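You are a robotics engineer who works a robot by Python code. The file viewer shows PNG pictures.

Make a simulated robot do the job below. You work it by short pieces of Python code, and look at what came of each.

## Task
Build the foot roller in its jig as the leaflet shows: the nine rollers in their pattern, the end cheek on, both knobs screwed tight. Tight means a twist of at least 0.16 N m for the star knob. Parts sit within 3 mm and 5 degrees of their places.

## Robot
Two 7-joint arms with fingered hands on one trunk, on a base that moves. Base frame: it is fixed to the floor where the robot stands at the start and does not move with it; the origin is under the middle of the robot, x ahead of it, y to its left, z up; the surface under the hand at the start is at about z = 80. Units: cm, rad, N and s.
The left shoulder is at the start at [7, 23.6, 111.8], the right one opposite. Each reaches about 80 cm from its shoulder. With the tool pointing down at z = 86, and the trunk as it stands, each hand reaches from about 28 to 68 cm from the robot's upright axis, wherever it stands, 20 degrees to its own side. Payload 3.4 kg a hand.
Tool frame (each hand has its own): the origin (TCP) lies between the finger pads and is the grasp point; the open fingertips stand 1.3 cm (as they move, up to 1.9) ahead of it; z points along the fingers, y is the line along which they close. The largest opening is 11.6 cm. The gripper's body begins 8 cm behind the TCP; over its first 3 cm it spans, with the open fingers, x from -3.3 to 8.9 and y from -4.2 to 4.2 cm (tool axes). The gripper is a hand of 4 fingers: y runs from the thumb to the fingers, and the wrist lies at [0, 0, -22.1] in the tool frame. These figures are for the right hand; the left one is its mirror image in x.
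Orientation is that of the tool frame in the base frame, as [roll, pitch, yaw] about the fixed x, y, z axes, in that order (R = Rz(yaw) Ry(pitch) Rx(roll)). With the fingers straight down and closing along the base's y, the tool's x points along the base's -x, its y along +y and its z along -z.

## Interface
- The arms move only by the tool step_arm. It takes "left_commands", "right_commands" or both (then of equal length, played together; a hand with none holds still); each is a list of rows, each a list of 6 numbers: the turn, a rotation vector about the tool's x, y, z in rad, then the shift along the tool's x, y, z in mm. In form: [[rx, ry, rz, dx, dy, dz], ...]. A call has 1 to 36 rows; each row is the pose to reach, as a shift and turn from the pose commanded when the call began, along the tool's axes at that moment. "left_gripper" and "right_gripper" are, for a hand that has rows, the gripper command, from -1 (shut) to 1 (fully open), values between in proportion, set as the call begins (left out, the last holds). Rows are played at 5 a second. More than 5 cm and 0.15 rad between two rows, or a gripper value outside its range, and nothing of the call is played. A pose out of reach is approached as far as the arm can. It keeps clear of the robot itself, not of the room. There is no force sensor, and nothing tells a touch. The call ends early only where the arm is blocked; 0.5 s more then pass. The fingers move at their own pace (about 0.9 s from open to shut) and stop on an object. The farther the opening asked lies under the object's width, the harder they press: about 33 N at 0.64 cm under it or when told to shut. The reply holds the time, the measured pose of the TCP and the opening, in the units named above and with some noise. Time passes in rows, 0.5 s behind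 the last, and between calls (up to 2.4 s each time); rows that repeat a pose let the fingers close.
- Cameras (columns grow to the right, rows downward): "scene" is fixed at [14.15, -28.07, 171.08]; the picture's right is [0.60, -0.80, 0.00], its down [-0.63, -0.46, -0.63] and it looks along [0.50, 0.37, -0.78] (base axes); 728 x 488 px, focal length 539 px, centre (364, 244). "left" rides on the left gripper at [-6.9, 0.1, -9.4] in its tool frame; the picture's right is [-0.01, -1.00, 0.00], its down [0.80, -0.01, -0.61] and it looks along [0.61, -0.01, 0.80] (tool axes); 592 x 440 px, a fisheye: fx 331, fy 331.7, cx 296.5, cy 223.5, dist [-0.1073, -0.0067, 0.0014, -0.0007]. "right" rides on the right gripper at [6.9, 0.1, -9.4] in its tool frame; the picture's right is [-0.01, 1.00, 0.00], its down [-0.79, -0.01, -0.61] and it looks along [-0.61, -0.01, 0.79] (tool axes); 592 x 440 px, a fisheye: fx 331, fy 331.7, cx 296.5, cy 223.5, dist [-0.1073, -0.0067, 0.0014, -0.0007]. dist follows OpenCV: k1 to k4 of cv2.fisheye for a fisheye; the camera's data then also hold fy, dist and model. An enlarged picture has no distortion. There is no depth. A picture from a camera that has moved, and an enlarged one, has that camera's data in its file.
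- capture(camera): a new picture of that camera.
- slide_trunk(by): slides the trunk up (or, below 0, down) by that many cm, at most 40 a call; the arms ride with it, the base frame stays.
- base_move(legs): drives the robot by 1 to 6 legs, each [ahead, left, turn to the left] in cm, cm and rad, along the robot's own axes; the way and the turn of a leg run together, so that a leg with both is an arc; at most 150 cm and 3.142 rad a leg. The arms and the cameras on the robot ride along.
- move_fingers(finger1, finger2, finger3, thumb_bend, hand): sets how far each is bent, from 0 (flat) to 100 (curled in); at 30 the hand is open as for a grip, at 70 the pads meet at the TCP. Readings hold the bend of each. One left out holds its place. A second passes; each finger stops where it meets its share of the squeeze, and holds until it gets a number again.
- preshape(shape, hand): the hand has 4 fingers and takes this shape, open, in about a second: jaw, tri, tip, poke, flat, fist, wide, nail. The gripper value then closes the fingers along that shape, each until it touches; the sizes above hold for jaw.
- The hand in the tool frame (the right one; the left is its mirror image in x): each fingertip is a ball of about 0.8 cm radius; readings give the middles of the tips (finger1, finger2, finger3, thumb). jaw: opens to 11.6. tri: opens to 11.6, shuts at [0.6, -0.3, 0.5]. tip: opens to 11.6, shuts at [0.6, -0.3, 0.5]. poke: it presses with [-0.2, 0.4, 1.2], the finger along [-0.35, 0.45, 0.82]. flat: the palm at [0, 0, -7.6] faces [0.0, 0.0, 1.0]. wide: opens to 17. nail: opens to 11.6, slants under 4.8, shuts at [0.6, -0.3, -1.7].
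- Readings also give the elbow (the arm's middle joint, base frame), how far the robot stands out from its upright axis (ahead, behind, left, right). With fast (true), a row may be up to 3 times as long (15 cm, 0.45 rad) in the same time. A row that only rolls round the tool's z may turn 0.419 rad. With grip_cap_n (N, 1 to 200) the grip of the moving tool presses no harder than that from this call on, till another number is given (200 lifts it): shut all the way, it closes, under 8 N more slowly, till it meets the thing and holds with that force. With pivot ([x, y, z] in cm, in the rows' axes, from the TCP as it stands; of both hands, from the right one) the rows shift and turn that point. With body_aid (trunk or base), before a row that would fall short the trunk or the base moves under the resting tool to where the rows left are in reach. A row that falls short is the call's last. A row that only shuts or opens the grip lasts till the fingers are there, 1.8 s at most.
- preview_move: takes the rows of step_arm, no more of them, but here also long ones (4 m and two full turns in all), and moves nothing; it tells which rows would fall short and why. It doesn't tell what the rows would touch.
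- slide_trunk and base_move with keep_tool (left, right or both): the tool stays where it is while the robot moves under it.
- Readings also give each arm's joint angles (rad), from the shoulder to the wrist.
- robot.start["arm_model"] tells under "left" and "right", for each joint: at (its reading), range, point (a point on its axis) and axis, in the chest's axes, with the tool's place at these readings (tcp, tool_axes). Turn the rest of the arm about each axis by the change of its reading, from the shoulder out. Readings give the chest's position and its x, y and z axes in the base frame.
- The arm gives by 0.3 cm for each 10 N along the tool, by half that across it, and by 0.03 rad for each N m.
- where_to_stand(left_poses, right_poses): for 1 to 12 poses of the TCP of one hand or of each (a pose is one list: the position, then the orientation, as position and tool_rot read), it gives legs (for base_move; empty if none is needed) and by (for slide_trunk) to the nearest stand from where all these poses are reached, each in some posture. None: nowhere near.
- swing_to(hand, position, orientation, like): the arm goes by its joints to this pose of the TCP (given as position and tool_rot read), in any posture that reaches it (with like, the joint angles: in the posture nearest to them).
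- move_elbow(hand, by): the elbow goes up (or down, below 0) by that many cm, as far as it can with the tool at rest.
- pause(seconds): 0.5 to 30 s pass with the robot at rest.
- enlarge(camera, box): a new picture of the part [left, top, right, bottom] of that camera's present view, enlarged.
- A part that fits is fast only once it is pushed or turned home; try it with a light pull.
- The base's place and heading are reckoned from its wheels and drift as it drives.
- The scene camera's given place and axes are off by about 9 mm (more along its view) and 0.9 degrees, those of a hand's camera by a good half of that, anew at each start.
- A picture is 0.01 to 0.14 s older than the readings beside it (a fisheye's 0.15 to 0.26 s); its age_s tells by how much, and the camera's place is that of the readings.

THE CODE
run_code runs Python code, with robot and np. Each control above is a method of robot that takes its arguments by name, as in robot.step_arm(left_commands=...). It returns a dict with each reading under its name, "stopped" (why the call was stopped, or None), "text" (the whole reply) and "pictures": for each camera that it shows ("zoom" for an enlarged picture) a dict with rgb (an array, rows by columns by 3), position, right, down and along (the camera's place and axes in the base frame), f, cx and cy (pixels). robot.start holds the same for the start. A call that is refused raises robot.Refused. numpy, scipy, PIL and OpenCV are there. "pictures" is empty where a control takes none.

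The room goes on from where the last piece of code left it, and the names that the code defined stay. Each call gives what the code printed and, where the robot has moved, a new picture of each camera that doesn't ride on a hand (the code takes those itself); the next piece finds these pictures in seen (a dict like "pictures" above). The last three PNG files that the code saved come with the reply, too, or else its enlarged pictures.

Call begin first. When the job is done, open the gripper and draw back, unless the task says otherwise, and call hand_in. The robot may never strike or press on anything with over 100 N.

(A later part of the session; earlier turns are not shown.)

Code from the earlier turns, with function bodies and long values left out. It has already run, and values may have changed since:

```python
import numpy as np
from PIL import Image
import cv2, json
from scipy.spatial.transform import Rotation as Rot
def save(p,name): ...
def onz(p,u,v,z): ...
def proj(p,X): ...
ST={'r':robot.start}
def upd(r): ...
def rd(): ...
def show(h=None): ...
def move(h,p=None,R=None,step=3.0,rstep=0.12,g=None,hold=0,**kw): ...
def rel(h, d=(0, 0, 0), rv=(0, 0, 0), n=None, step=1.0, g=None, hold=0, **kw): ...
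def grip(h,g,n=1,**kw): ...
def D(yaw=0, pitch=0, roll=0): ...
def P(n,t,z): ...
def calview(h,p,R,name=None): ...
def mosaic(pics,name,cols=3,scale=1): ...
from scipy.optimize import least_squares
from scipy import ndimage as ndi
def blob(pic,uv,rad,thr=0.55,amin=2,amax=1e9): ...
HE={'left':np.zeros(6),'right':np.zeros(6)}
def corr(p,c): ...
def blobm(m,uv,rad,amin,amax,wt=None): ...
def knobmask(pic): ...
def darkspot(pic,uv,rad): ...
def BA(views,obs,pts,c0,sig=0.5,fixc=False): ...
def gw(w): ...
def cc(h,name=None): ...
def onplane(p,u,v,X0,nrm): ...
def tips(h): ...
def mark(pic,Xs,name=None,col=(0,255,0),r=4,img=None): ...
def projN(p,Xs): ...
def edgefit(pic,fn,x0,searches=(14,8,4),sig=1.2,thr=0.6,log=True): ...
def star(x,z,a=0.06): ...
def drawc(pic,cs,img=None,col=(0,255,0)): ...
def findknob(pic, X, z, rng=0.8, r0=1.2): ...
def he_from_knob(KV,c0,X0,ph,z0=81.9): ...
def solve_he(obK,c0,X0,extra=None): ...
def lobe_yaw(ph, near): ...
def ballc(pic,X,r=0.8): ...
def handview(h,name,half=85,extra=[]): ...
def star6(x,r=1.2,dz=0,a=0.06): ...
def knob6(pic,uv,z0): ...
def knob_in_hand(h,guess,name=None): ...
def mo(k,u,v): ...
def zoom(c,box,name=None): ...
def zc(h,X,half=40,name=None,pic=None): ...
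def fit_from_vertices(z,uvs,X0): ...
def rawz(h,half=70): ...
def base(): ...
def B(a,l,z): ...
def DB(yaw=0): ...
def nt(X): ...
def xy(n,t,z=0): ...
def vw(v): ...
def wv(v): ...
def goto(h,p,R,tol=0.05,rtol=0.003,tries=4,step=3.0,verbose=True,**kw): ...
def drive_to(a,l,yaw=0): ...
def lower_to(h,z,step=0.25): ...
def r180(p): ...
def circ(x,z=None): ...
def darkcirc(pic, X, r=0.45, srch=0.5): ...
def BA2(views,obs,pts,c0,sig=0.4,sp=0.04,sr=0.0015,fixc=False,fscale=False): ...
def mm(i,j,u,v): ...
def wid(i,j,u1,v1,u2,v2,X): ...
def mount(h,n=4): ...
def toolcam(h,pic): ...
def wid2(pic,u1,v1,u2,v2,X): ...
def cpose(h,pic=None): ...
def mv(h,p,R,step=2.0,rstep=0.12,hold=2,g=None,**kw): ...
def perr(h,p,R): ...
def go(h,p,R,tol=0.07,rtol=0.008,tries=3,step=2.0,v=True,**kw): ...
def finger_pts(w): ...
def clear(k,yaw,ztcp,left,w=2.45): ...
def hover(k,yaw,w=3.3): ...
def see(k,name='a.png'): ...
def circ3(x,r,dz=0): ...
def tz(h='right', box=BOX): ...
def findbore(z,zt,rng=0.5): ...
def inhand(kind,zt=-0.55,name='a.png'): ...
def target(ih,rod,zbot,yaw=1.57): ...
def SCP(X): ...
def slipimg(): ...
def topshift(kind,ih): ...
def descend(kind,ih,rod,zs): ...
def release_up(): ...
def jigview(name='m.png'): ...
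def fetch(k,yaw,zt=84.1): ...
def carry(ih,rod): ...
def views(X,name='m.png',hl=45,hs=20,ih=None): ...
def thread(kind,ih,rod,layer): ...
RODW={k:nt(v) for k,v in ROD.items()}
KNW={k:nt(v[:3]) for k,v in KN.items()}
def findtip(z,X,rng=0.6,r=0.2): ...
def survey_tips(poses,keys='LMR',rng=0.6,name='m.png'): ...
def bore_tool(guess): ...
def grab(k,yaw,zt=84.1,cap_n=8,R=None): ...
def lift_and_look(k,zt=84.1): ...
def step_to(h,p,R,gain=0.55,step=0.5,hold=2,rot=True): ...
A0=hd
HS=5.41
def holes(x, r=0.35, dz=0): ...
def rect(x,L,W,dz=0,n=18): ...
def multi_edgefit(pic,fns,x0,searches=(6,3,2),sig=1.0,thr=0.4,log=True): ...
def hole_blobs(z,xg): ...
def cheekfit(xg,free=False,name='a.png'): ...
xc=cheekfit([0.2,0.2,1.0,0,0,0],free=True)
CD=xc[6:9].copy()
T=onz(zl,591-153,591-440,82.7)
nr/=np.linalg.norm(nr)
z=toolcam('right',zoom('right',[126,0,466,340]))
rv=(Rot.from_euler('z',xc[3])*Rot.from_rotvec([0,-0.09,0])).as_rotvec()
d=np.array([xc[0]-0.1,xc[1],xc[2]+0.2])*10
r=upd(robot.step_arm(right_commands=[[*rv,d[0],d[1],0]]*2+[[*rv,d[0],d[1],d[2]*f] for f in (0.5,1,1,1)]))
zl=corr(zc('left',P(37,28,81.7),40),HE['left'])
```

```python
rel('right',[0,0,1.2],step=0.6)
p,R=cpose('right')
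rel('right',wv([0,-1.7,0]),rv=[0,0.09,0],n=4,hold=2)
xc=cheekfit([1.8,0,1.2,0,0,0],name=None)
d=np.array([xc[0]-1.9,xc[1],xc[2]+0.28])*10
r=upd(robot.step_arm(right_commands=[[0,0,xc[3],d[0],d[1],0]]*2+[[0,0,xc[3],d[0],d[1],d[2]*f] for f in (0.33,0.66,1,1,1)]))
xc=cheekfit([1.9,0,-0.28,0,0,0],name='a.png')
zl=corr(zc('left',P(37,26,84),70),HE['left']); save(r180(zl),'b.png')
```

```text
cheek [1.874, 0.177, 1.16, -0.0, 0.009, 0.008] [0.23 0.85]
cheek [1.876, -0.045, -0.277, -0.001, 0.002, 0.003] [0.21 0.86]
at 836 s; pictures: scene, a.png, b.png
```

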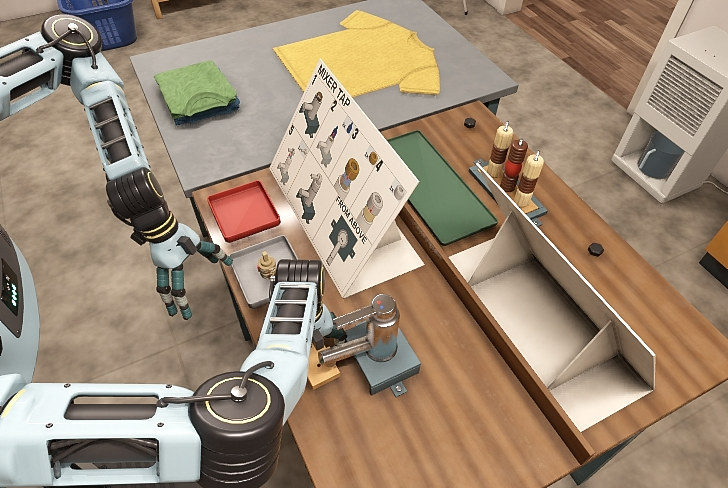

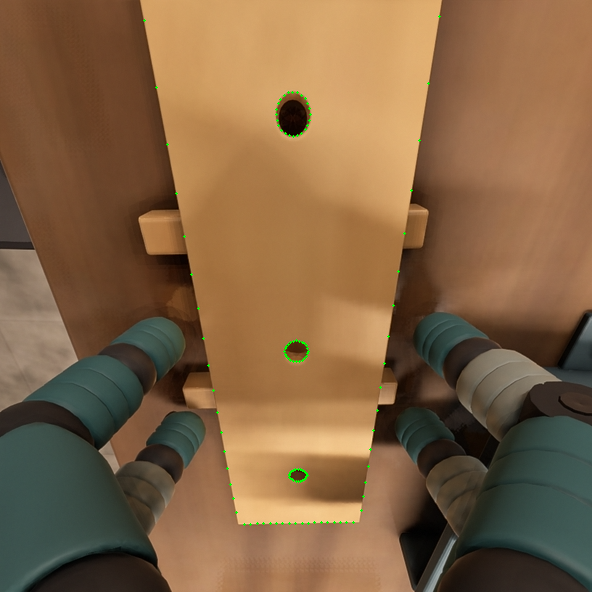

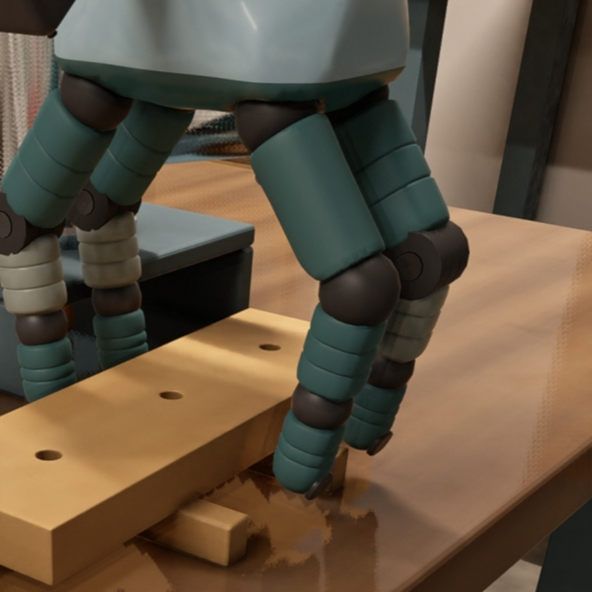

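```python
r=grip('right',-1,n=6,grip_cap_n=18); print(r['right_grip_width'],r['right_bend'],r['right_fingertips'])
a=zc('left',P(37,27,81.5),45)
r=rel('right',[0,0,0.7],step=0.25,hold=2); print(r['right_grip_width'],r['right_bend'],r['right_fingertips'])
xc=cheekfit([1.9,0,-0.28,0,0,0],name=None)
b=zc('left',P(37,27,81.5),45); mosaic([r180(a),r180(b)],'m.png',2)
```

```text
4.8 [53.0, 53.0, 54.0, 53.0] [[1.94, 3.35, 0.43], [-1.89, 3.34, 0.51], [-1.92, -3.16, 0.35], [1.71, -3.15, 0.43]]
4.8 [53.0, 53.0, 54.0, 53.0] [[1.94, 3.35, 0.43], [-1.89, 3.34, 0.51], [-1.92, -3.16, 0.35], [1.71, -3.15, 0.43]]
blobs [array([303.03, 109.21]), array([303.1 , 350.53]), None]
cheek [1.942, 0.158, -0.409, -0.0, 0.011, -0.001] [0.02 0.86]
at 840 s; pictures: scene, m.png
```

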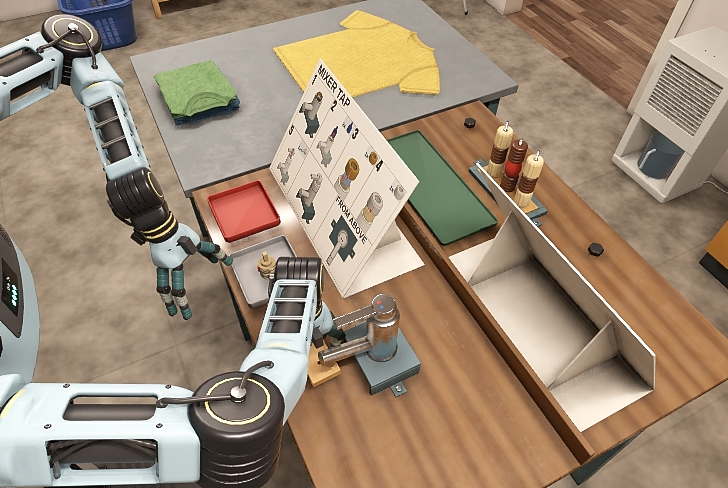

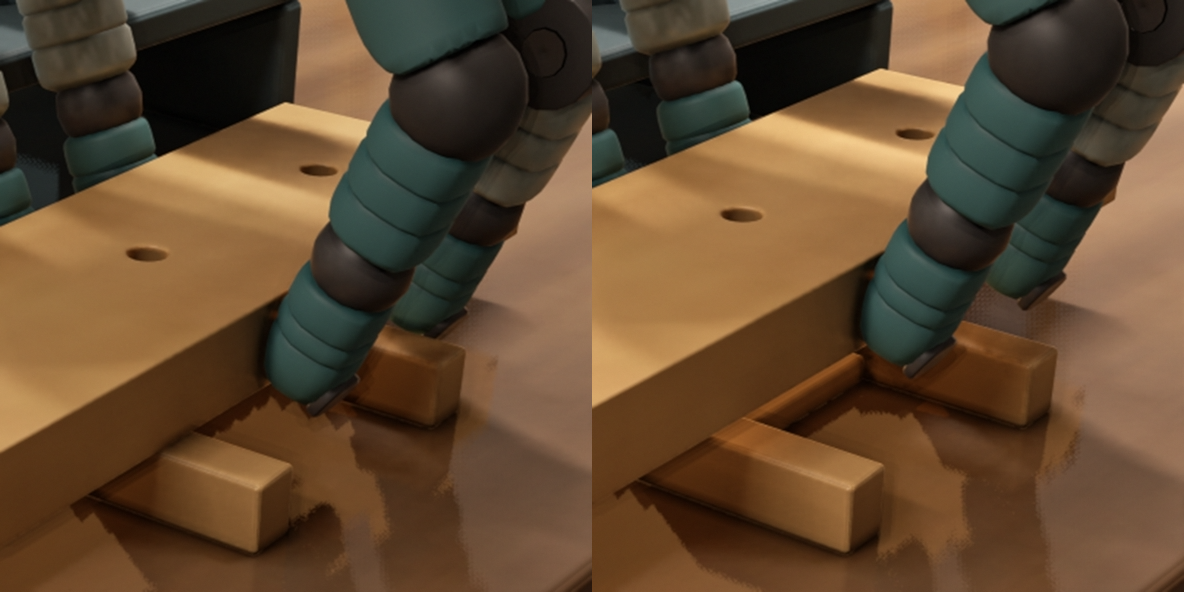

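```python
move('left',P(24,56,108),D(1.57),step=2.5)
rel('right',[0,0,1.0],step=0.5); rel('right',wv([-7,0.5,0]),step=1.0); rel('right',[0,0,12],step=1.5,hold=1)
xc=cheekfit(xc,name=None)
mv('right',P(30,22,112),D(4.712),step=2)
zs=zoom('scene',[250,280,430,410],'b.png')
xc=cheekfit(xc,name=None); show()
```

```text
cheek [1.934, 0.157, -0.4, -0.001, 0.007, -0.002] [0.23 0.85]
cheek [1.932, 0.152, -0.391, -0.002, 0.006, -0.004] [0.23 0.85]
left [ 40.87  27.51 107.78] [-3.141, 0.001, -2.046] w 11.55 q [2.016, 1.042, -1.728, 2.34, -1.255, 1.581, 1.262] elb [42.77, 58.0, 128.84]
right [ 31.19  -5.57 112.04] [3.14, -0.004, 1.093] w 4.84 q [1.955, 0.899, -1.59, 2.053, -1.23, 1.703, -1.946] elb [6.6, -23.55, 128.96]
base [3.4, 26.62, -0.455] chest [3.35, 26.37, 122.15] t 849.6
at 850 s; pictures: scene, b.png
```

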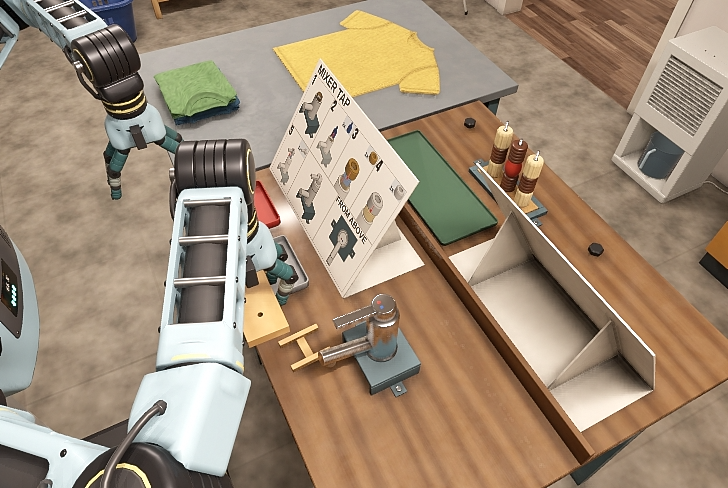

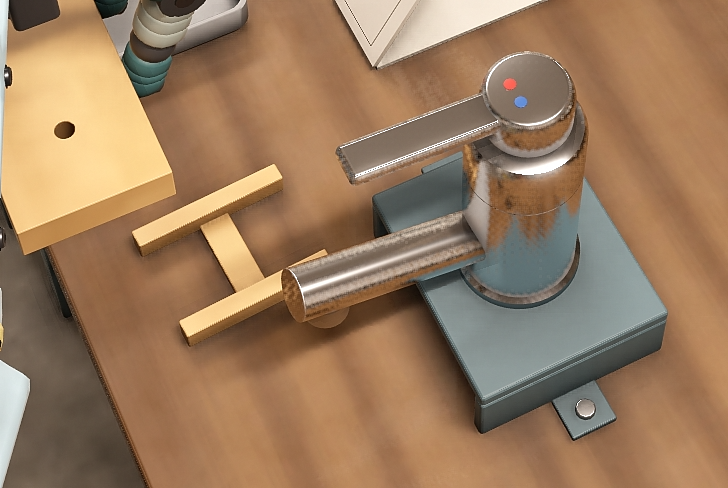

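```python
move('left',B(36,20,114),DB(1.2)); 
mv('right',B(37,-16,114),DB(3.14),step=2); mv('right',B(37,-16,114),DB(1.57),step=2)
xc=cheekfit(xc,name=None); print(ST['r']['stands out'])
r=drive_to(-7,-59)
pl=cc('left'); l1=nt(onz(pl,286,218,0)); print(l1)
pr=cc('right'); mosaic([pl,pr],'m.png',2)
```

```text
cheek [1.943, 0.146, -0.392, -0.002, 0.007, -0.006] [0.24 0.85]
[44.3, 26.3, 52.3, 49.4]
base [ -5.89 -59.66   0.  ] 0.027
[  -1.71 -116.21    0.  ]
at 863 s; pictures: scene, m.png
```

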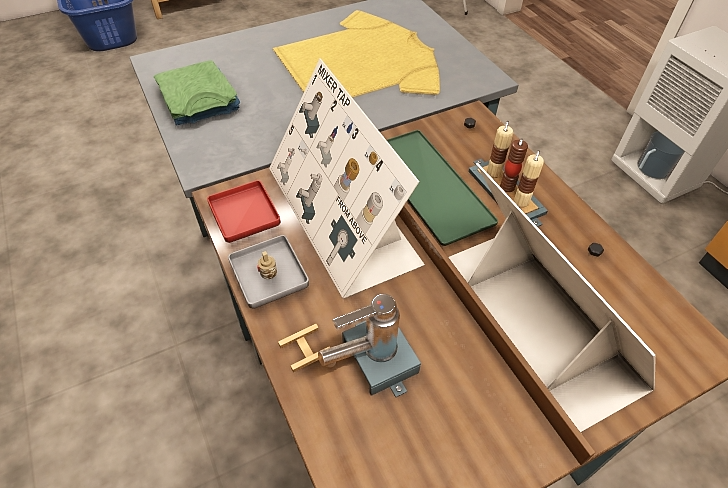

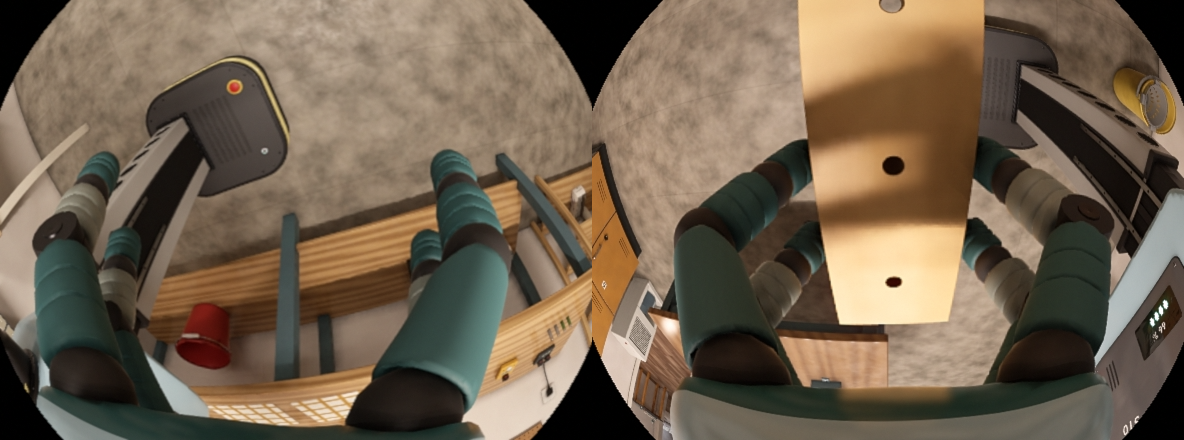

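```python
r=drive_to(137,-58)
pl=cc('left'); pr=cc('right'); mosaic([pl,pr],'m.png',2); xc=cheekfit(xc,name=None)
```

```text
base [132.96 -58.88   0.  ] 0.008
cheek [1.932, 0.167, -0.391, -0.003, 0.009, -0.007] [0.24 0.85]
at 872 s; pictures: scene, m.png
```

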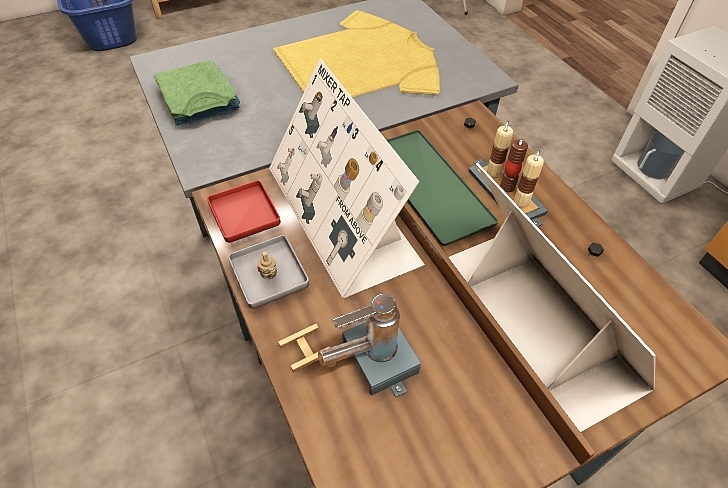

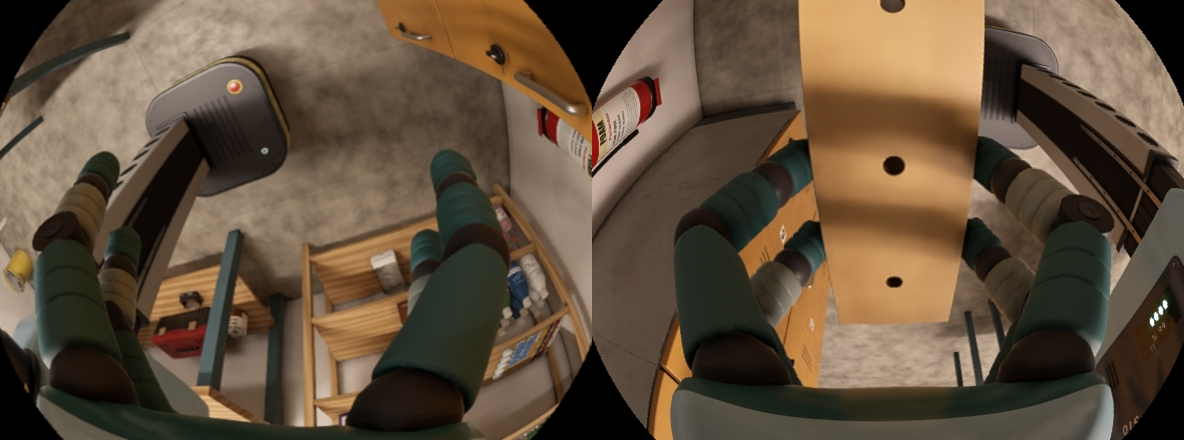

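```python
lk=nt(onz(pr,203,102,0)); leg=nt(onz(pl,129,35,0)); b=nt(base()[0]); print(lk,leg,b)
if lk[0]-b[0]>60:
    h=base()[1]; dh=(A0+np.pi-h)%(2*np.pi)
    r=upd(robot.base_move(legs=[[0,0,dh/2],[0,0,dh/2]])); print(nt(base()[0]),base()[1]-A0)
    pl=cc('left'); pr=cc('right'); mosaic([pl,pr],'m.png',2)
```

```text
[206.42 -47.39   0.  ] [108.68  -5.67   0.  ] [132.96 -58.88   0.  ]
[132.47 -59.06   0.  ] 3.2129238917308167
at 880 s; pictures: scene, m.png
```

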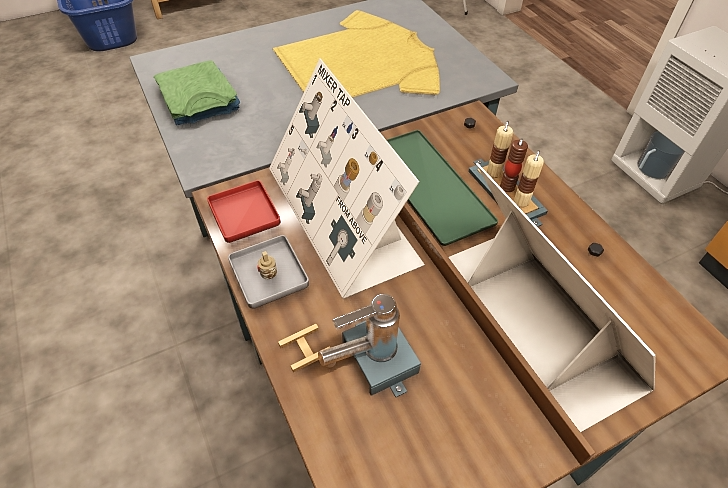

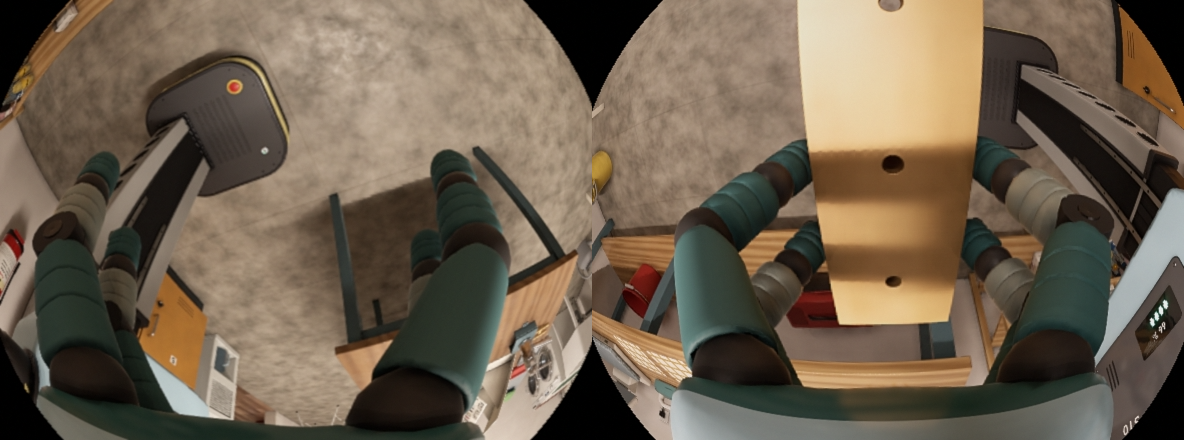

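```python
g1=onz(pl,334,195,0); g2=onz(pl,477,148,0); print(np.linalg.norm(g2-g1))
A0=np.arctan2(*(g2-g1)[[1,0]]); O=np.zeros(3); O=g1-xy(-9.2,52.9,0); print(A0,base()[1],nt(base()[0]))
b=nt(base()[0]); r=drive_to(-56,b[1]); r=drive_to(-56,4)
pl=cc('left'); pr=cc('right'); mosaic([pl,pr],'m.png',2); xc=cheekfit(xc,name=None)
```

```text
72.99363462238361
2.7734366712989322 2.736 [-34.17 107.04   0.  ]
base [-56.53 106.81   0.  ] 0.002
base [-55.19   4.4    0.  ] 0.022
cheek [1.983, 0.096, -0.356, -0.004, 0.001, -0.022] [0.24 0.86]
at 888 s; pictures: scene, m.png
```

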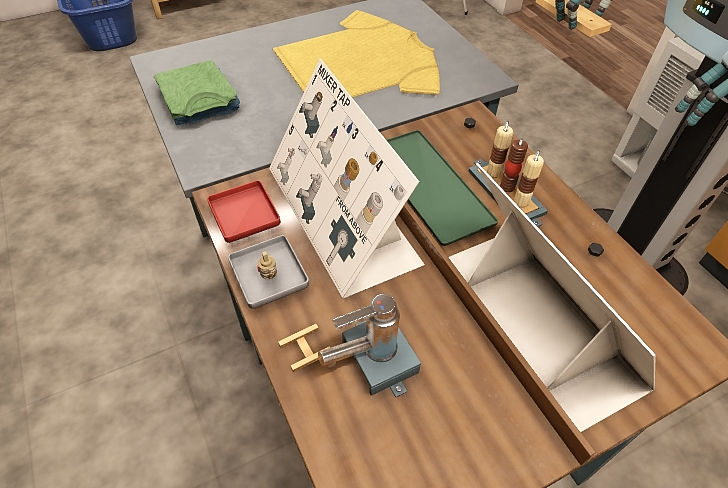

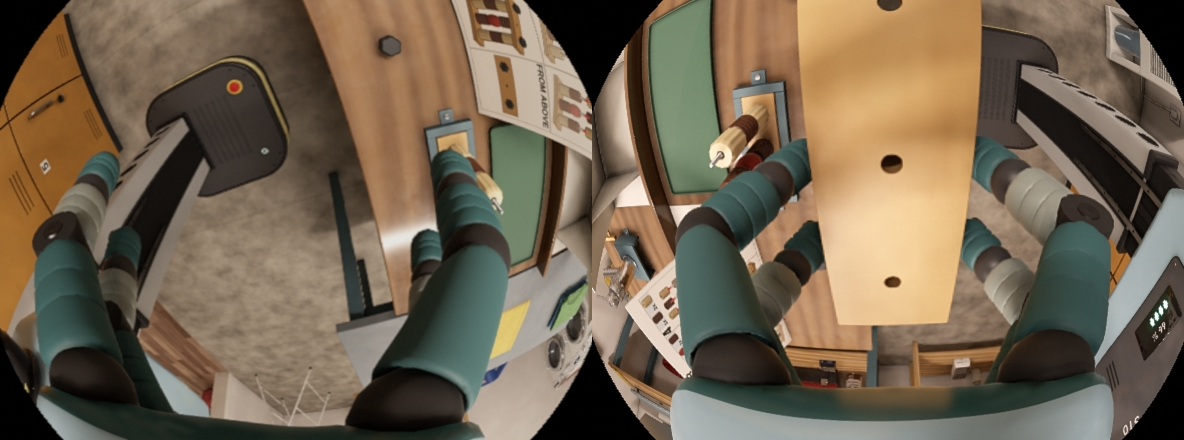

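```python
s1=onz(pl,446,117,80.6); s2=onz(pr,166,77,80.6); e1=onz(pl,303,2,79.9); e2=onz(pl,397,313,79.9); print(nt(s1),nt(s2),nt(e1),nt(e2))
d=e1-e2; A0=np.arctan2(d[1],d[0])-np.pi/2; A0=A0%(2*np.pi); O=np.zeros(3); O=(s1+s2)/2-xy(0.09,0.25,80.6); print(A0,nt(base()[0]),nt(s1),nt(s2))
r=drive_to(-42,2)
ROD={k:P(*v) for k,v in RODW.items()}
r=upd(robot.slide_trunk(by=-6))
mv('right',P(-8,-8,104),D(1.57),step=2,hold=3)
move('left',P(-8,18,103),D(2.0),step=2); rd(); show()
pl=cc('left'); pr=cc('right')
zl=corr(zc('left',ROD['M'],70,pic=pl),HE['left']); zr=corr(zc('right',ROD['M'],110,pic=pr),HE['right'])
mosaic([{'rgb':mark(zl,list(ROD.values()))},{'rgb':mark(zr,list(ROD.values()))}],'m.png',2)
```

```text
[ 0.64 11.97 80.6 ] [  0.58 -10.01  80.6 ] [-14.27  33.3   79.9 ] [-13.58 -31.73  79.9 ]
2.7840371647689426 [-55.67   4.26   0.  ] [ 0.23 11.24 80.6 ] [ -0.05 -10.74  80.6 ]
base [-42.26   1.87   0.  ] 0.003
left [ 91.79 -32.66 102.89] [-3.14, -0.003, 1.644] w 11.55 q [2.047, 0.967, -1.731, 2.274, -1.22, 1.578, 1.716] elb [92.5, -63.05, 123.68]
right [100.94  -8.48 103.75] [-3.14, -0.001, 1.217] w 4.7 q [2.232, 0.684, -1.874, 2.178, -1.08, 1.41, 1.372] elb [119.03, 15.4, 129.44]
base [129.59, -29.55, 2.787] chest [129.38, -29.47, 115.97] t 895.6
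at 896 s; pictures: scene, m.png
```

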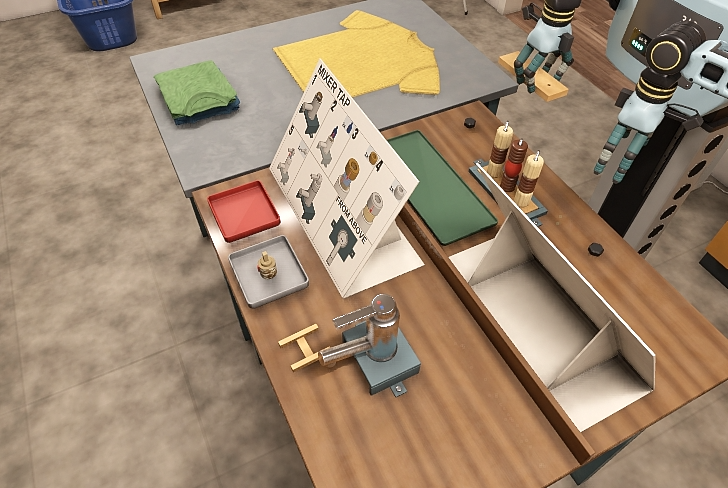

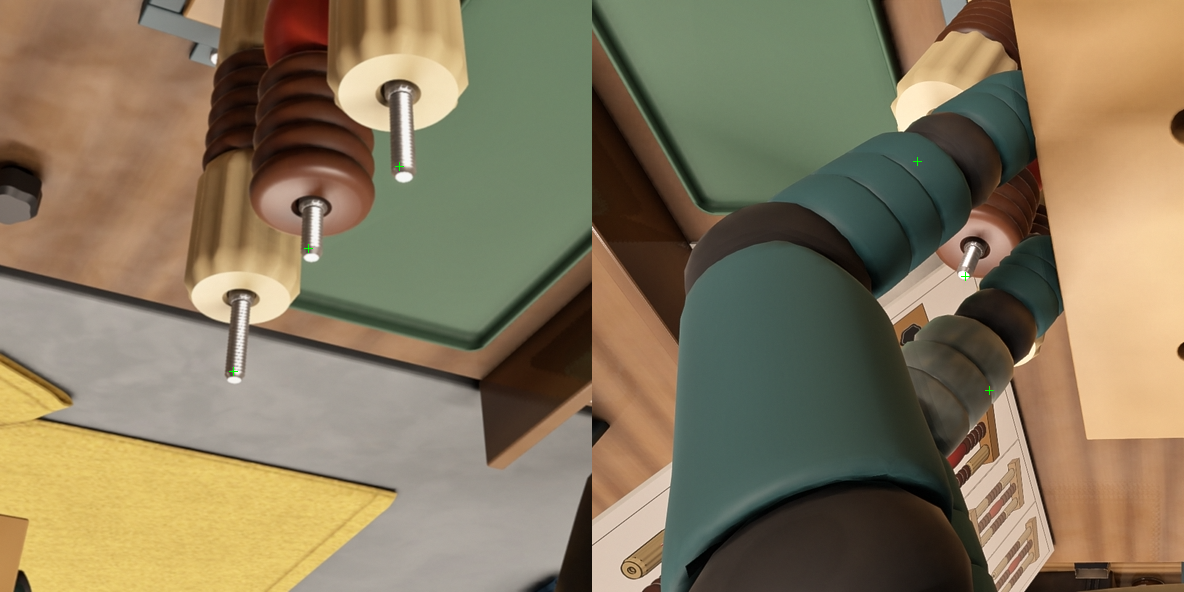

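```python
move('left',P(-0.9,19,98.5),D(1.57,0,-0.12),step=2); rd(); rd()
pl=cc('left'); print(nt(pl['position']))
TL={}
for k in 'LMR':
    z=corr(zc('left',ROD[k],35,pic=pl),HE['left']); X,m,q=findtip(z,ROD[k]+[0,0,0.15],0.6); TL[k]=X; print(k,nt(X),round(m,2),round(q,2))
xc=cheekfit(xc,name=None)
TC=1.4
def cheek_target(xc,zbot,dl=(0,0),dyaw=0):
    Rm=Rot.from_rotvec([xc[4],xc[5],0])*Rot.from_euler('z',xc[3]); R=D(np.pi/2+dyaw)*Rm.inv()
    return np.r_[ROD['M'][:2]+wv([dl[0],dl[1],0])[:2],zbot+TC]-R.apply(xc[:3]),R
p,R=cheek_target(xc,101); mv('right',p,R,step=2)
p,R=cheek_target(xc,98.2); go('right',p,R,step=1,tries=2,tol=0.1)
def seethru(name=None):
    return toolcam('right',zoom('right',[258,0,338,50],name))
zt=seethru(); zl=corr(zc('left',P(0.1,5.7,97.5),60),HE['left'])
mosaic([zt,r180(zl)],'m.png',2)
```

```text
[  0.06  26.53 107.01]
L [ 0.26  5.43 97.26] 0.05 1.0
M [ 0.24 -0.04 96.36] 0.08 1.0
R [ 0.2  -5.52 97.27] 0.03 0.99
cheek [1.981, 0.095, -0.355, -0.004, -0.002, -0.022] [0.22 0.85]
 go right 1 [-0.08 -0.05  0.03] [0.004, 0.0, 0.0]
at 902 s; pictures: scene, m.png
```

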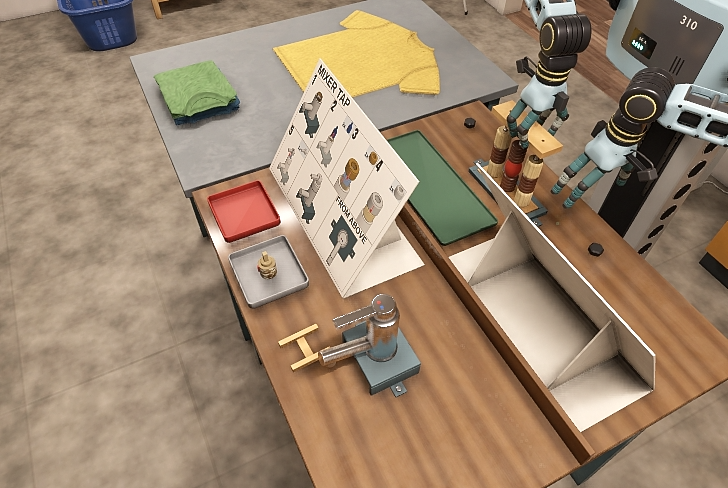

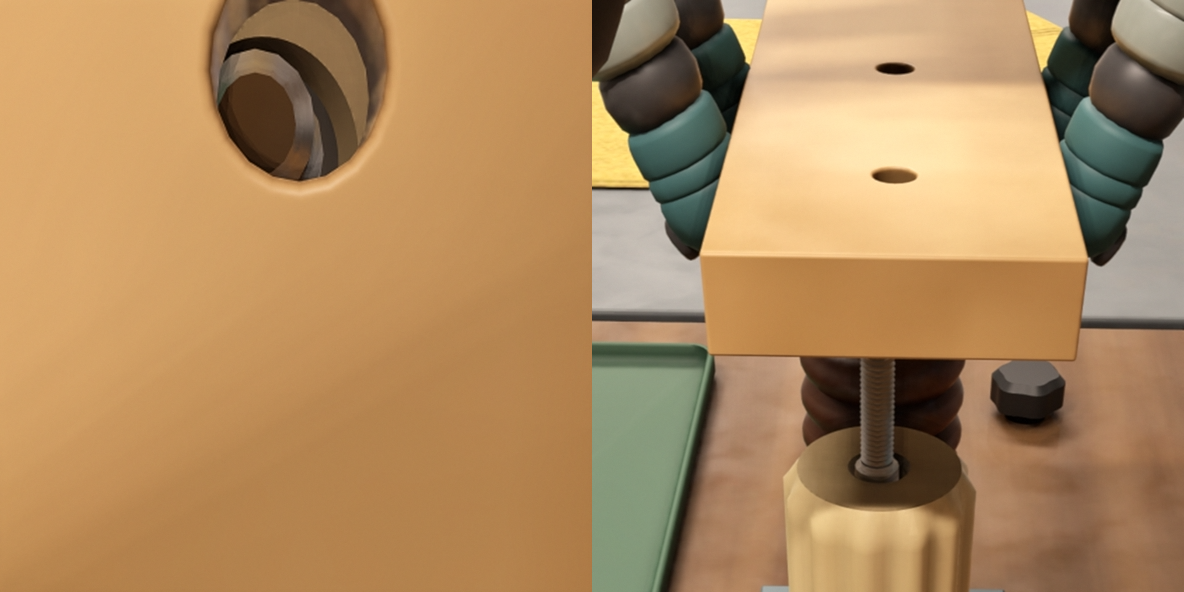

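```python
def measR(xc,gap,guess=(0,0),rng=0.35):
    z=toolcam('right',zoom('right',[246,0,346,16])); Rm=Rot.from_rotvec([xc[4],xc[5],0])*Rot.from_euler('z',xc[3])
    h0=xc[:3]+Rm.apply([HS,0,0])
    f=multi_edgefit(z,[lambda y:circ3(np.r_[y,h0[2],xc[4],xc[5]],0.335,0.03)],h0[:2],searches=(14,6,3),sig=1.2); h0[:2]=f[0]
    hb=h0+Rm.apply([0,0,TC]); T0=h0+Rm.apply([0,0,TC+gap])
    hull=cv2.fillConvexPoly(np.zeros(z['rgb'].shape[:2],np.uint8),projN(z,circ3(np.r_[hb,xc[4],xc[5]],0.31)).astype(np.int32),1) if gap>0 else np.ones(z['rgb'].shape[:2],np.uint8)
    g=cv2.GaussianBlur(np.log(z['rgb'].astype(np.float32)+15),(0,0),1.0); best=None
    def samp(uv): return np.stack([ndi.map_coordinates(g[...,c],uv.T[::-1],order=1,mode='nearest') for c in range(3)],1)
    for dx in np.arange(-rng,rng+.001,0.015):
        for dy in np.arange(-rng,rng+.001,0.015):
            c=[T0[0]+guess[0]+dx,T0[1]+guess[1]+dy]; ua=projN(z,circ([*c,0.18],T0[2])[::3]); ub=projN(z,circ([*c,0.22],T0[2])[::3])
            ok=ndi.map_coordinates(hull,ub.T[::-1],order=0)>0
            if ok.sum()<9: continue
            a=samp(ua[ok]); b=samp(ub[ok]); dd=np.linalg.norm(a-b,axis=1); sc=(np.percentile(dd,25)+0.3*dd.mean()-1.5*a.std(0).mean())*np.sqrt(ok.mean())
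            if best is None or sc>best[0]: best=(sc,c)
    T=np.r_[best[1],T0[2]]; off=(T-T0)[:2]
    return off,{'rgb':drawc(z,[circ([*T[:2],0.2],T[2])[::3],circ3(np.r_[h0,xc[4],xc[5]],0.335,0.03)[::3]])}
def measL(zb):
    z=corr(zc('left',P(0.1,5.7,97.0),55),HE['left']); X=TL['L']
    # thread: silhouette lines between z 95.1 and 95.9 (true heights), cheek: top rim of the far hole and the two long top edges
    rt=np.array(z['right']).copy(); rt[2]=0; rt/=np.linalg.norm(rt); zz=np.linspace(95.15,min(96.4,zb-1.2),20)+0.15; ea=wv([1,0,0]); el=wv([0,1,0])
    f1=multi_edgefit(z,[lambda y,s=s:np.c_[np.tile(X[:2]+y[0]*ea[:2]+s*y[1]*rt[:2],(20,1)),zz] for s in(1,-1)],[0,0.28],searches=(8,4,3),sig=1.2)
    rod=X+f1[0][0]*ea
    H=np.r_[X[:2],zb+TC+0.15]; g=z['rgb'].astype(np.float32)[...,1]; bg=cv2.morphologyEx(g,cv2.MORPH_CLOSE,cv2.getStructuringElement(cv2.MORPH_ELLIPSE,(31,31)))
    b=blobm(g<0.85*bg,proj(z,H),45,200,1500); Hh=onplane(z,*b[0],X,el)
    f2=multi_edgefit(z,[lambda y:circ(np.r_[X[:2]+y[0]*ea[:2],0.345],y[1])],[(Hh-X)@ea,Hh[2]],searches=(4,3,2),sig=0.9,log=False)
    da=f1[0][0]-f2[0][0]
    im=drawc(z,[circ(np.r_[X[:2]+f2[0][0]*ea[:2],0.345],f2[0][1])[::4]]+[np.c_[np.tile(rod[:2]+s*f1[0][1]*rt[:2],(20,1)),zz][::3] for s in(1,-1)])
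    return da,f2[0][1]-TC-X[2],f1[0][1],{'rgb':im[::-1,::-1]}
def align_meas(zb,name='m.png',guess=(0,0),rng=0.35):
    off,i1=measR(xc,zb-97.12,guess,rng); da,gap,rr,i2=measL(zb)
    p,R=cpose('right'); w=vw(R.apply([off[0],off[1],0]))
    print('tip R - hole (a,l)',w[:2],'| tip L - hole (a) %.3f gap %.2f r %.2f'%(da,gap,rr),'| zb by reading %.2f'%((p+R.apply(xc[:3]))[2]-TC))
    if name: mosaic([i1,i2],name,2,0.8)
    return w[0],w[1],da,gap
def align_move(aR,lR,aL,dz=0,gain=1.0):
    # turn about the cheek's centre and shift
    dyaw=-(aL-aR)/(2*HS)*gain; d=wv([(aR+aL)/2*gain,lR*gain,dz]); p,R=cpose('right')
    Rz=Rot.from_euler('z',dyaw); c=R.apply(xc[:3]); d=d+c-Rz.apply(c)
    return rel('right',d,R.inv().apply([0,0,dyaw]),step=0.25,hold=2)
m=align_meas(98.2,None); align_move(*m[:3],dz=-0.5); m=align_meas(97.7)
```

```text
tip R - hole (a,l) [0.17 0.03] | tip L - hole (a) 0.256 gap 1.19 r 0.30 | zb by reading 98.23
tip R - hole (a,l) [-0.02  0.08] | tip L - hole (a) -0.036 gap 0.47 r 0.30 | zb by reading 97.44
at 903 s; pictures: scene, m.png
```

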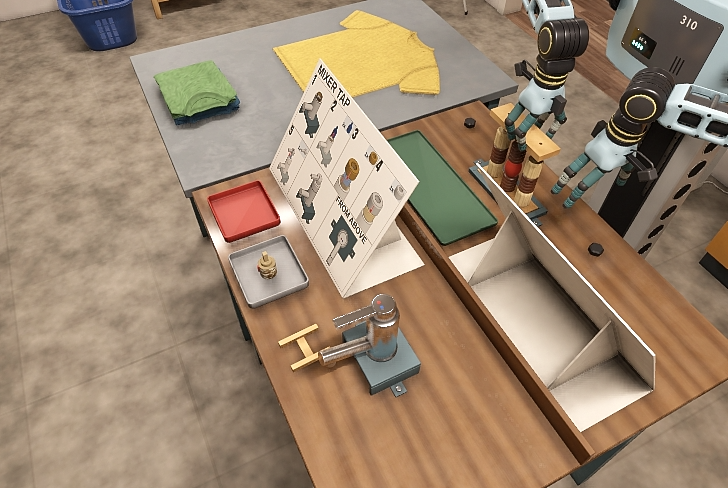

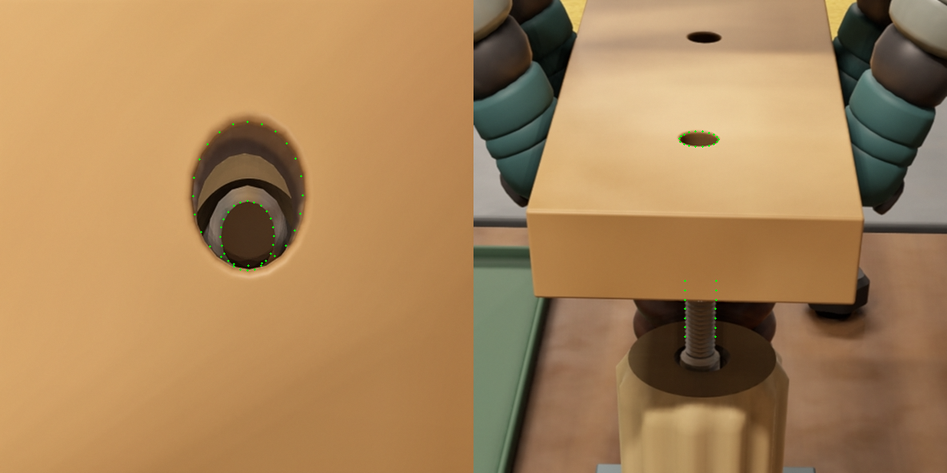

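```python
align_move(*m[:3],dz=-0.2); m=align_meas(97.35,None,rng=0.2)
for i in range(3):
    if max(abs(m[0]),abs(m[1]),abs(m[2]))<0.06: break
    align_move(*m[:3],dz=0,gain=0.8); m=align_meas(97.12+m[3],None,rng=0.2)
if max(abs(m[0]),abs(m[1]),abs(m[2]))<0.09:
    align_move(*m[:3],dz=-(m[3]+0.3),gain=0.6); m=align_meas(96.8,rng=0.2)
    x2=cheekfit(xc,name=None)
```

```text
tip R - hole (a,l) [-0.11  0.01] | tip L - hole (a) -0.122 gap 0.29 r 0.30 | zb by reading 97.31
tip R - hole (a,l) [0.05 0.  ] | tip L - hole (a) 0.049 gap 0.30 r 0.30 | zb by reading 97.29
tip R - hole (a,l) [ 0.   -0.01] | tip L - hole (a) -0.052 gap -0.26 r 0.31 | zb by reading 96.79
blobs [array([299.44, 106.62]), None, array([301.91, 477.14])]
cheek [1.987, 0.105, -0.353, -0.003, 0.003, -0.023] [0.24 0.85]
at 905 s; pictures: scene, m.png
```

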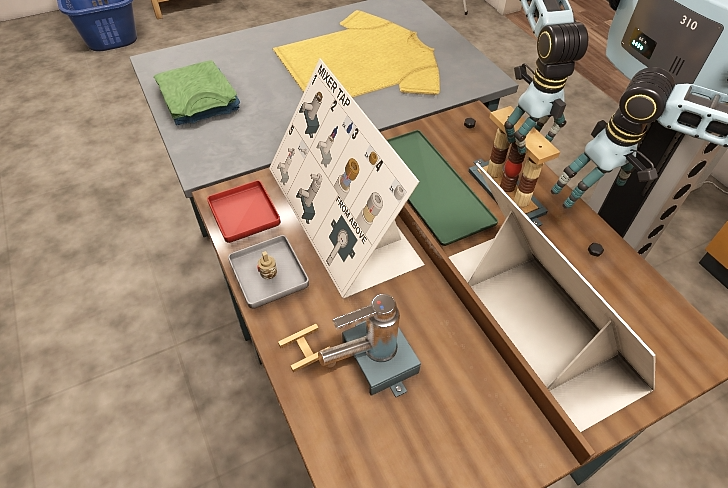

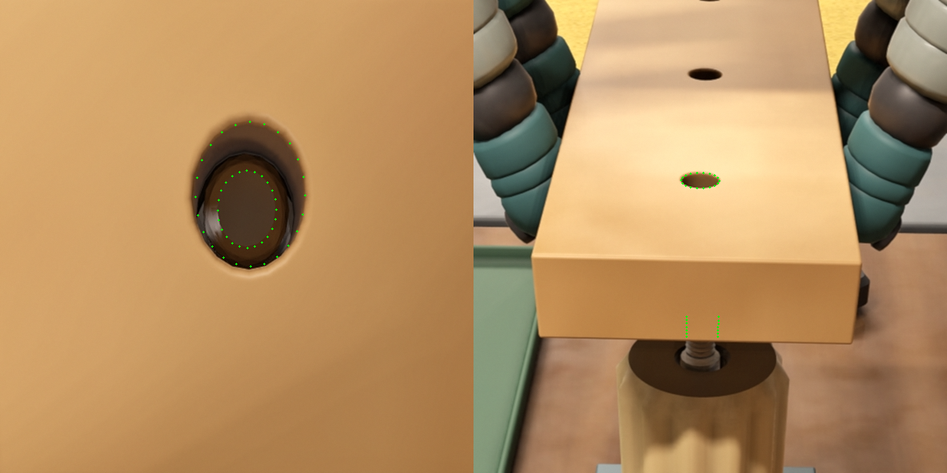

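```python
def cheek_edges(xg):
    z=toolcam('right',zoom('right',[126,0,466,340]))
    fns=[lambda y,i=i:rect(y,*CD[:2])[i] for i in (0,1,3)]+[lambda y,i=i:holes(y,CD[2])[i][::3] for i in range(3)]
    f=multi_edgefit(z,fns,xg,searches=(6,3,2),sig=0.8,log=False); return f[0]
x0=x2.copy()
for i in range(5):
    r=rel('right',[0,0,-0.4],step=0.2,hold=2); x2=cheek_edges(x2); p,R=cpose('right'); zb=(p+R.apply(x2[:3]))[2]-TC
    print('zb %.2f'%zb,'in-hand change',np.round(x2-x0,3).tolist())
    if r.get('stopped') or x2[2]-x0[2]<-0.08 or abs(x2[5]-x0[5])>0.015 or zb<94.85: break
zl=zc('left',P(0.1,5.7,95.5),60); zs=zoom('scene',[480,105,570,185]); mosaic([r180(zl),zs],'m.png',2,0.8)
```

```text
zb 96.35 in-hand change [-0.0, 0.004, -0.006, -0.0, -0.001, 0.0]
zb 95.92 in-hand change [0.001, 0.002, 0.001, -0.001, -0.002, -0.002]
zb 95.49 in-hand change [0.008, 0.002, -0.007, -0.0, 0.0, -0.0]
zb 95.09 in-hand change [-0.013, 0.003, 0.025, -0.001, -0.0, -0.001]
zb 94.73 in-hand change [-0.011, -0.0, 0.023, -0.001, -0.002, -0.002]
at 910 s; pictures: scene, m.png
```

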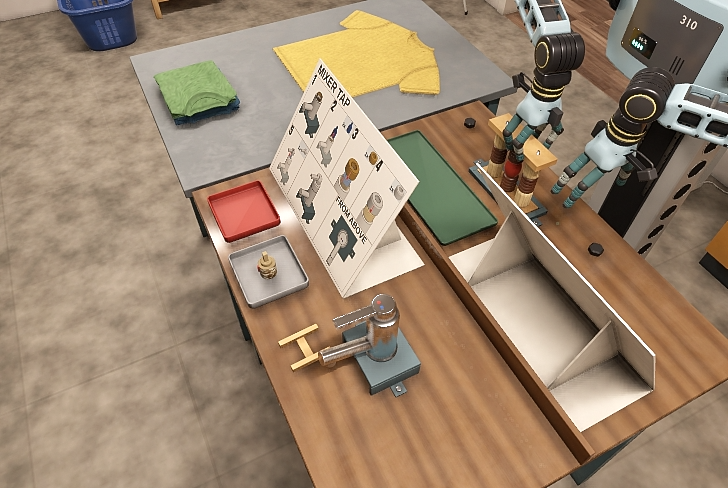

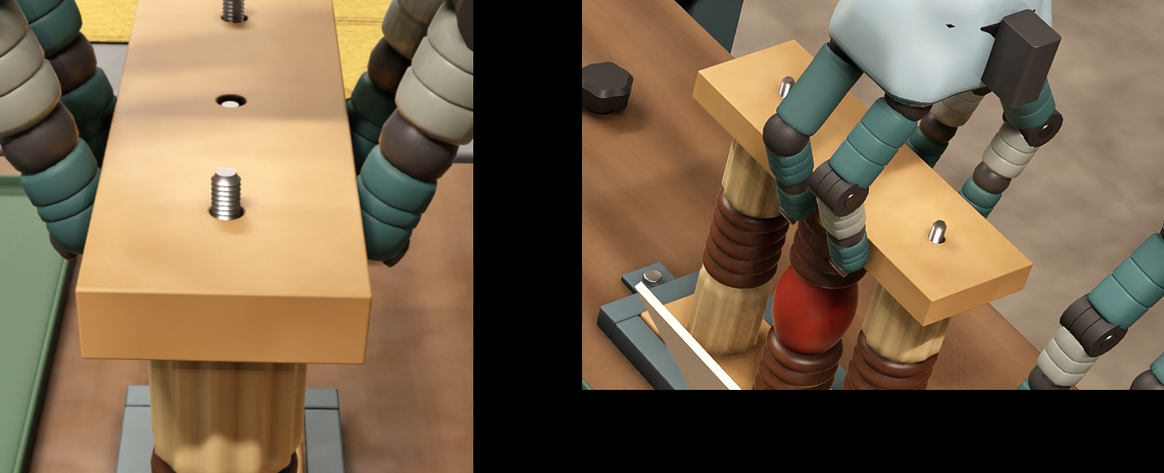

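```python
rel('right',[0,0,-0.1],hold=1)
a=zc('left',P(0.1,5.7,95.5),60)
r=grip('right',gw(6.0),n=3); r=grip('right',gw(8.0),n=3)
r=rel('right',[0,0,7],step=1.0,hold=1)
b=zc('left',P(0.1,5.7,95.5),60)
xs=cheekfit([2.0,0.1,6.7,0,0,-0.02],name='a.png'); p,R=cpose('right'); print('cheek top',nt(p+R.apply(xs[:3])))
mosaic([r180(a),r180(b)],'m.png',2,0.8)
```

```text
cheek [1.696, -0.112, 6.39, -0.003, -0.012, -0.021] [0.23 0.92]
cheek top [ 0.22  0.17 96.35]
at 915 s; pictures: scene, a.png, m.png
```

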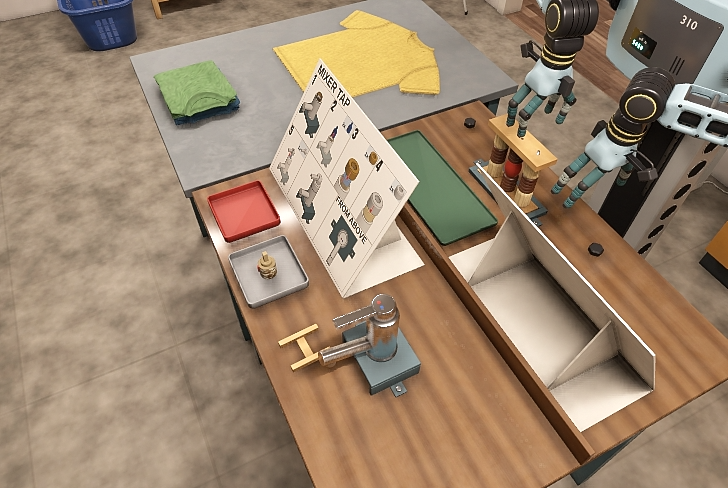

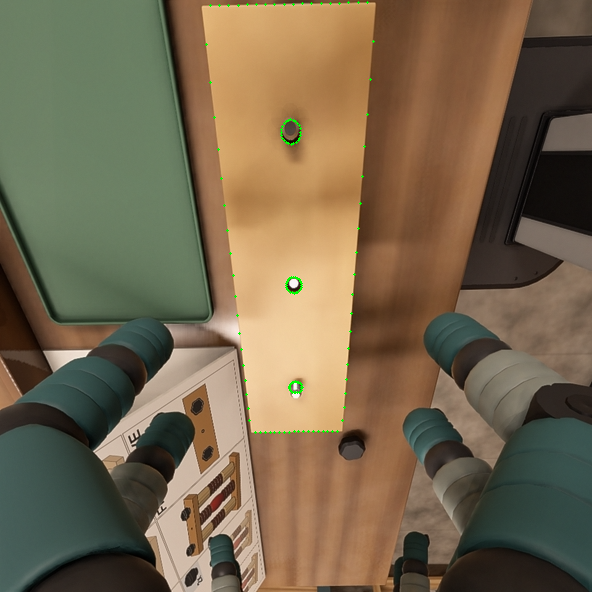

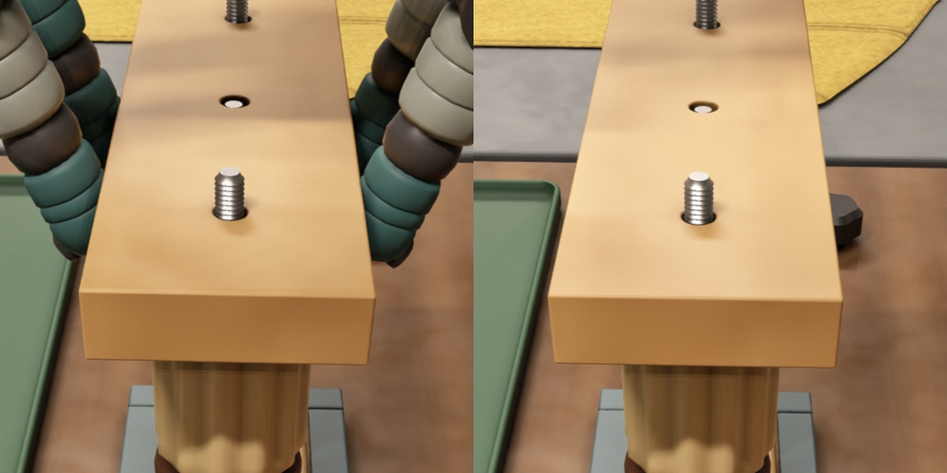

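```python
Cc=p+R.apply(xs[:3]); ax=R.apply((Rot.from_rotvec([xs[4],xs[5],0])*Rot.from_euler('z',xs[3])).apply([1,0,0])); ax[2]=0
ROD={'L':np.r_[(Cc-HS*ax)[:2],97.12],'M':np.r_[Cc[:2],96.21],'R':np.r_[(Cc+HS*ax)[:2],97.12]}; print({k:nt(v) for k,v in ROD.items()})
move('left',P(-9,26,102),D(2.0),step=2)
def knobfit_tool(guess,box=[216,60,376,220],rng=0.5,name=None,tilt=True):
    z=toolcam('right',zoom('right',box)); best=None
    f0=findknob(z,np.array(guess,float),guess[2],rng=rng)
    for d in [(0,0),(.04,0),(-.04,0),(0,.04),(0,-.04),(.08,0),(-.08,0)]:
        f=multi_edgefit(z,[star6 if tilt else (lambda y:star6(np.r_[y,0,0]))],[f0[0][0]+d[0],f0[0][1]+d[1],guess[2],f0[0][3]]+([0,0] if tilt else []),searches=(6,3,2,2),thr=0.25)
        if best is None or f[2]-f[1]>best[2]-best[1]: best=f
    x=best[0] if tilt else np.r_[best[0],0,0]
    x[3]=(x[3]+np.pi/6)%(np.pi/3)-np.pi/6
    print('knob',np.round(x,3).tolist(),np.round(best[1:],2))
    if name: Image.fromarray(drawc({**z,'rgb':np.clip((z['rgb']/255.)**0.65*255,0,255)},[star6(x)[::2]])).save(name)
    return x
KR=P(KNW['right'][0]+0.1,KNW['right'][1],81.95)
mv('right',P(-5,-22,103),D(1.57),step=2.5,g=gw(3.4)); go('right',KR+[0,0,3.2],D(1.57),step=2,tries=2,tol=0.2)
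k=knobfit_tool([0,0,3.2],rng=0.9,name='a.png')
```

```text
{'L': array([ 0.28,  5.58, 97.12]), 'M': array([ 0.22,  0.17, 96.21]), 'R': array([ 0.16, -5.24, 97.12])}
 go right 2 [ 0.22 -0.   -0.07] [0.004, -0.006, -0.001]
knob [0.15, 0.562, 3.242, -0.273, -0.008, 0.002] [0.16 1.  ]
at 924 s; pictures: scene, a.png
```

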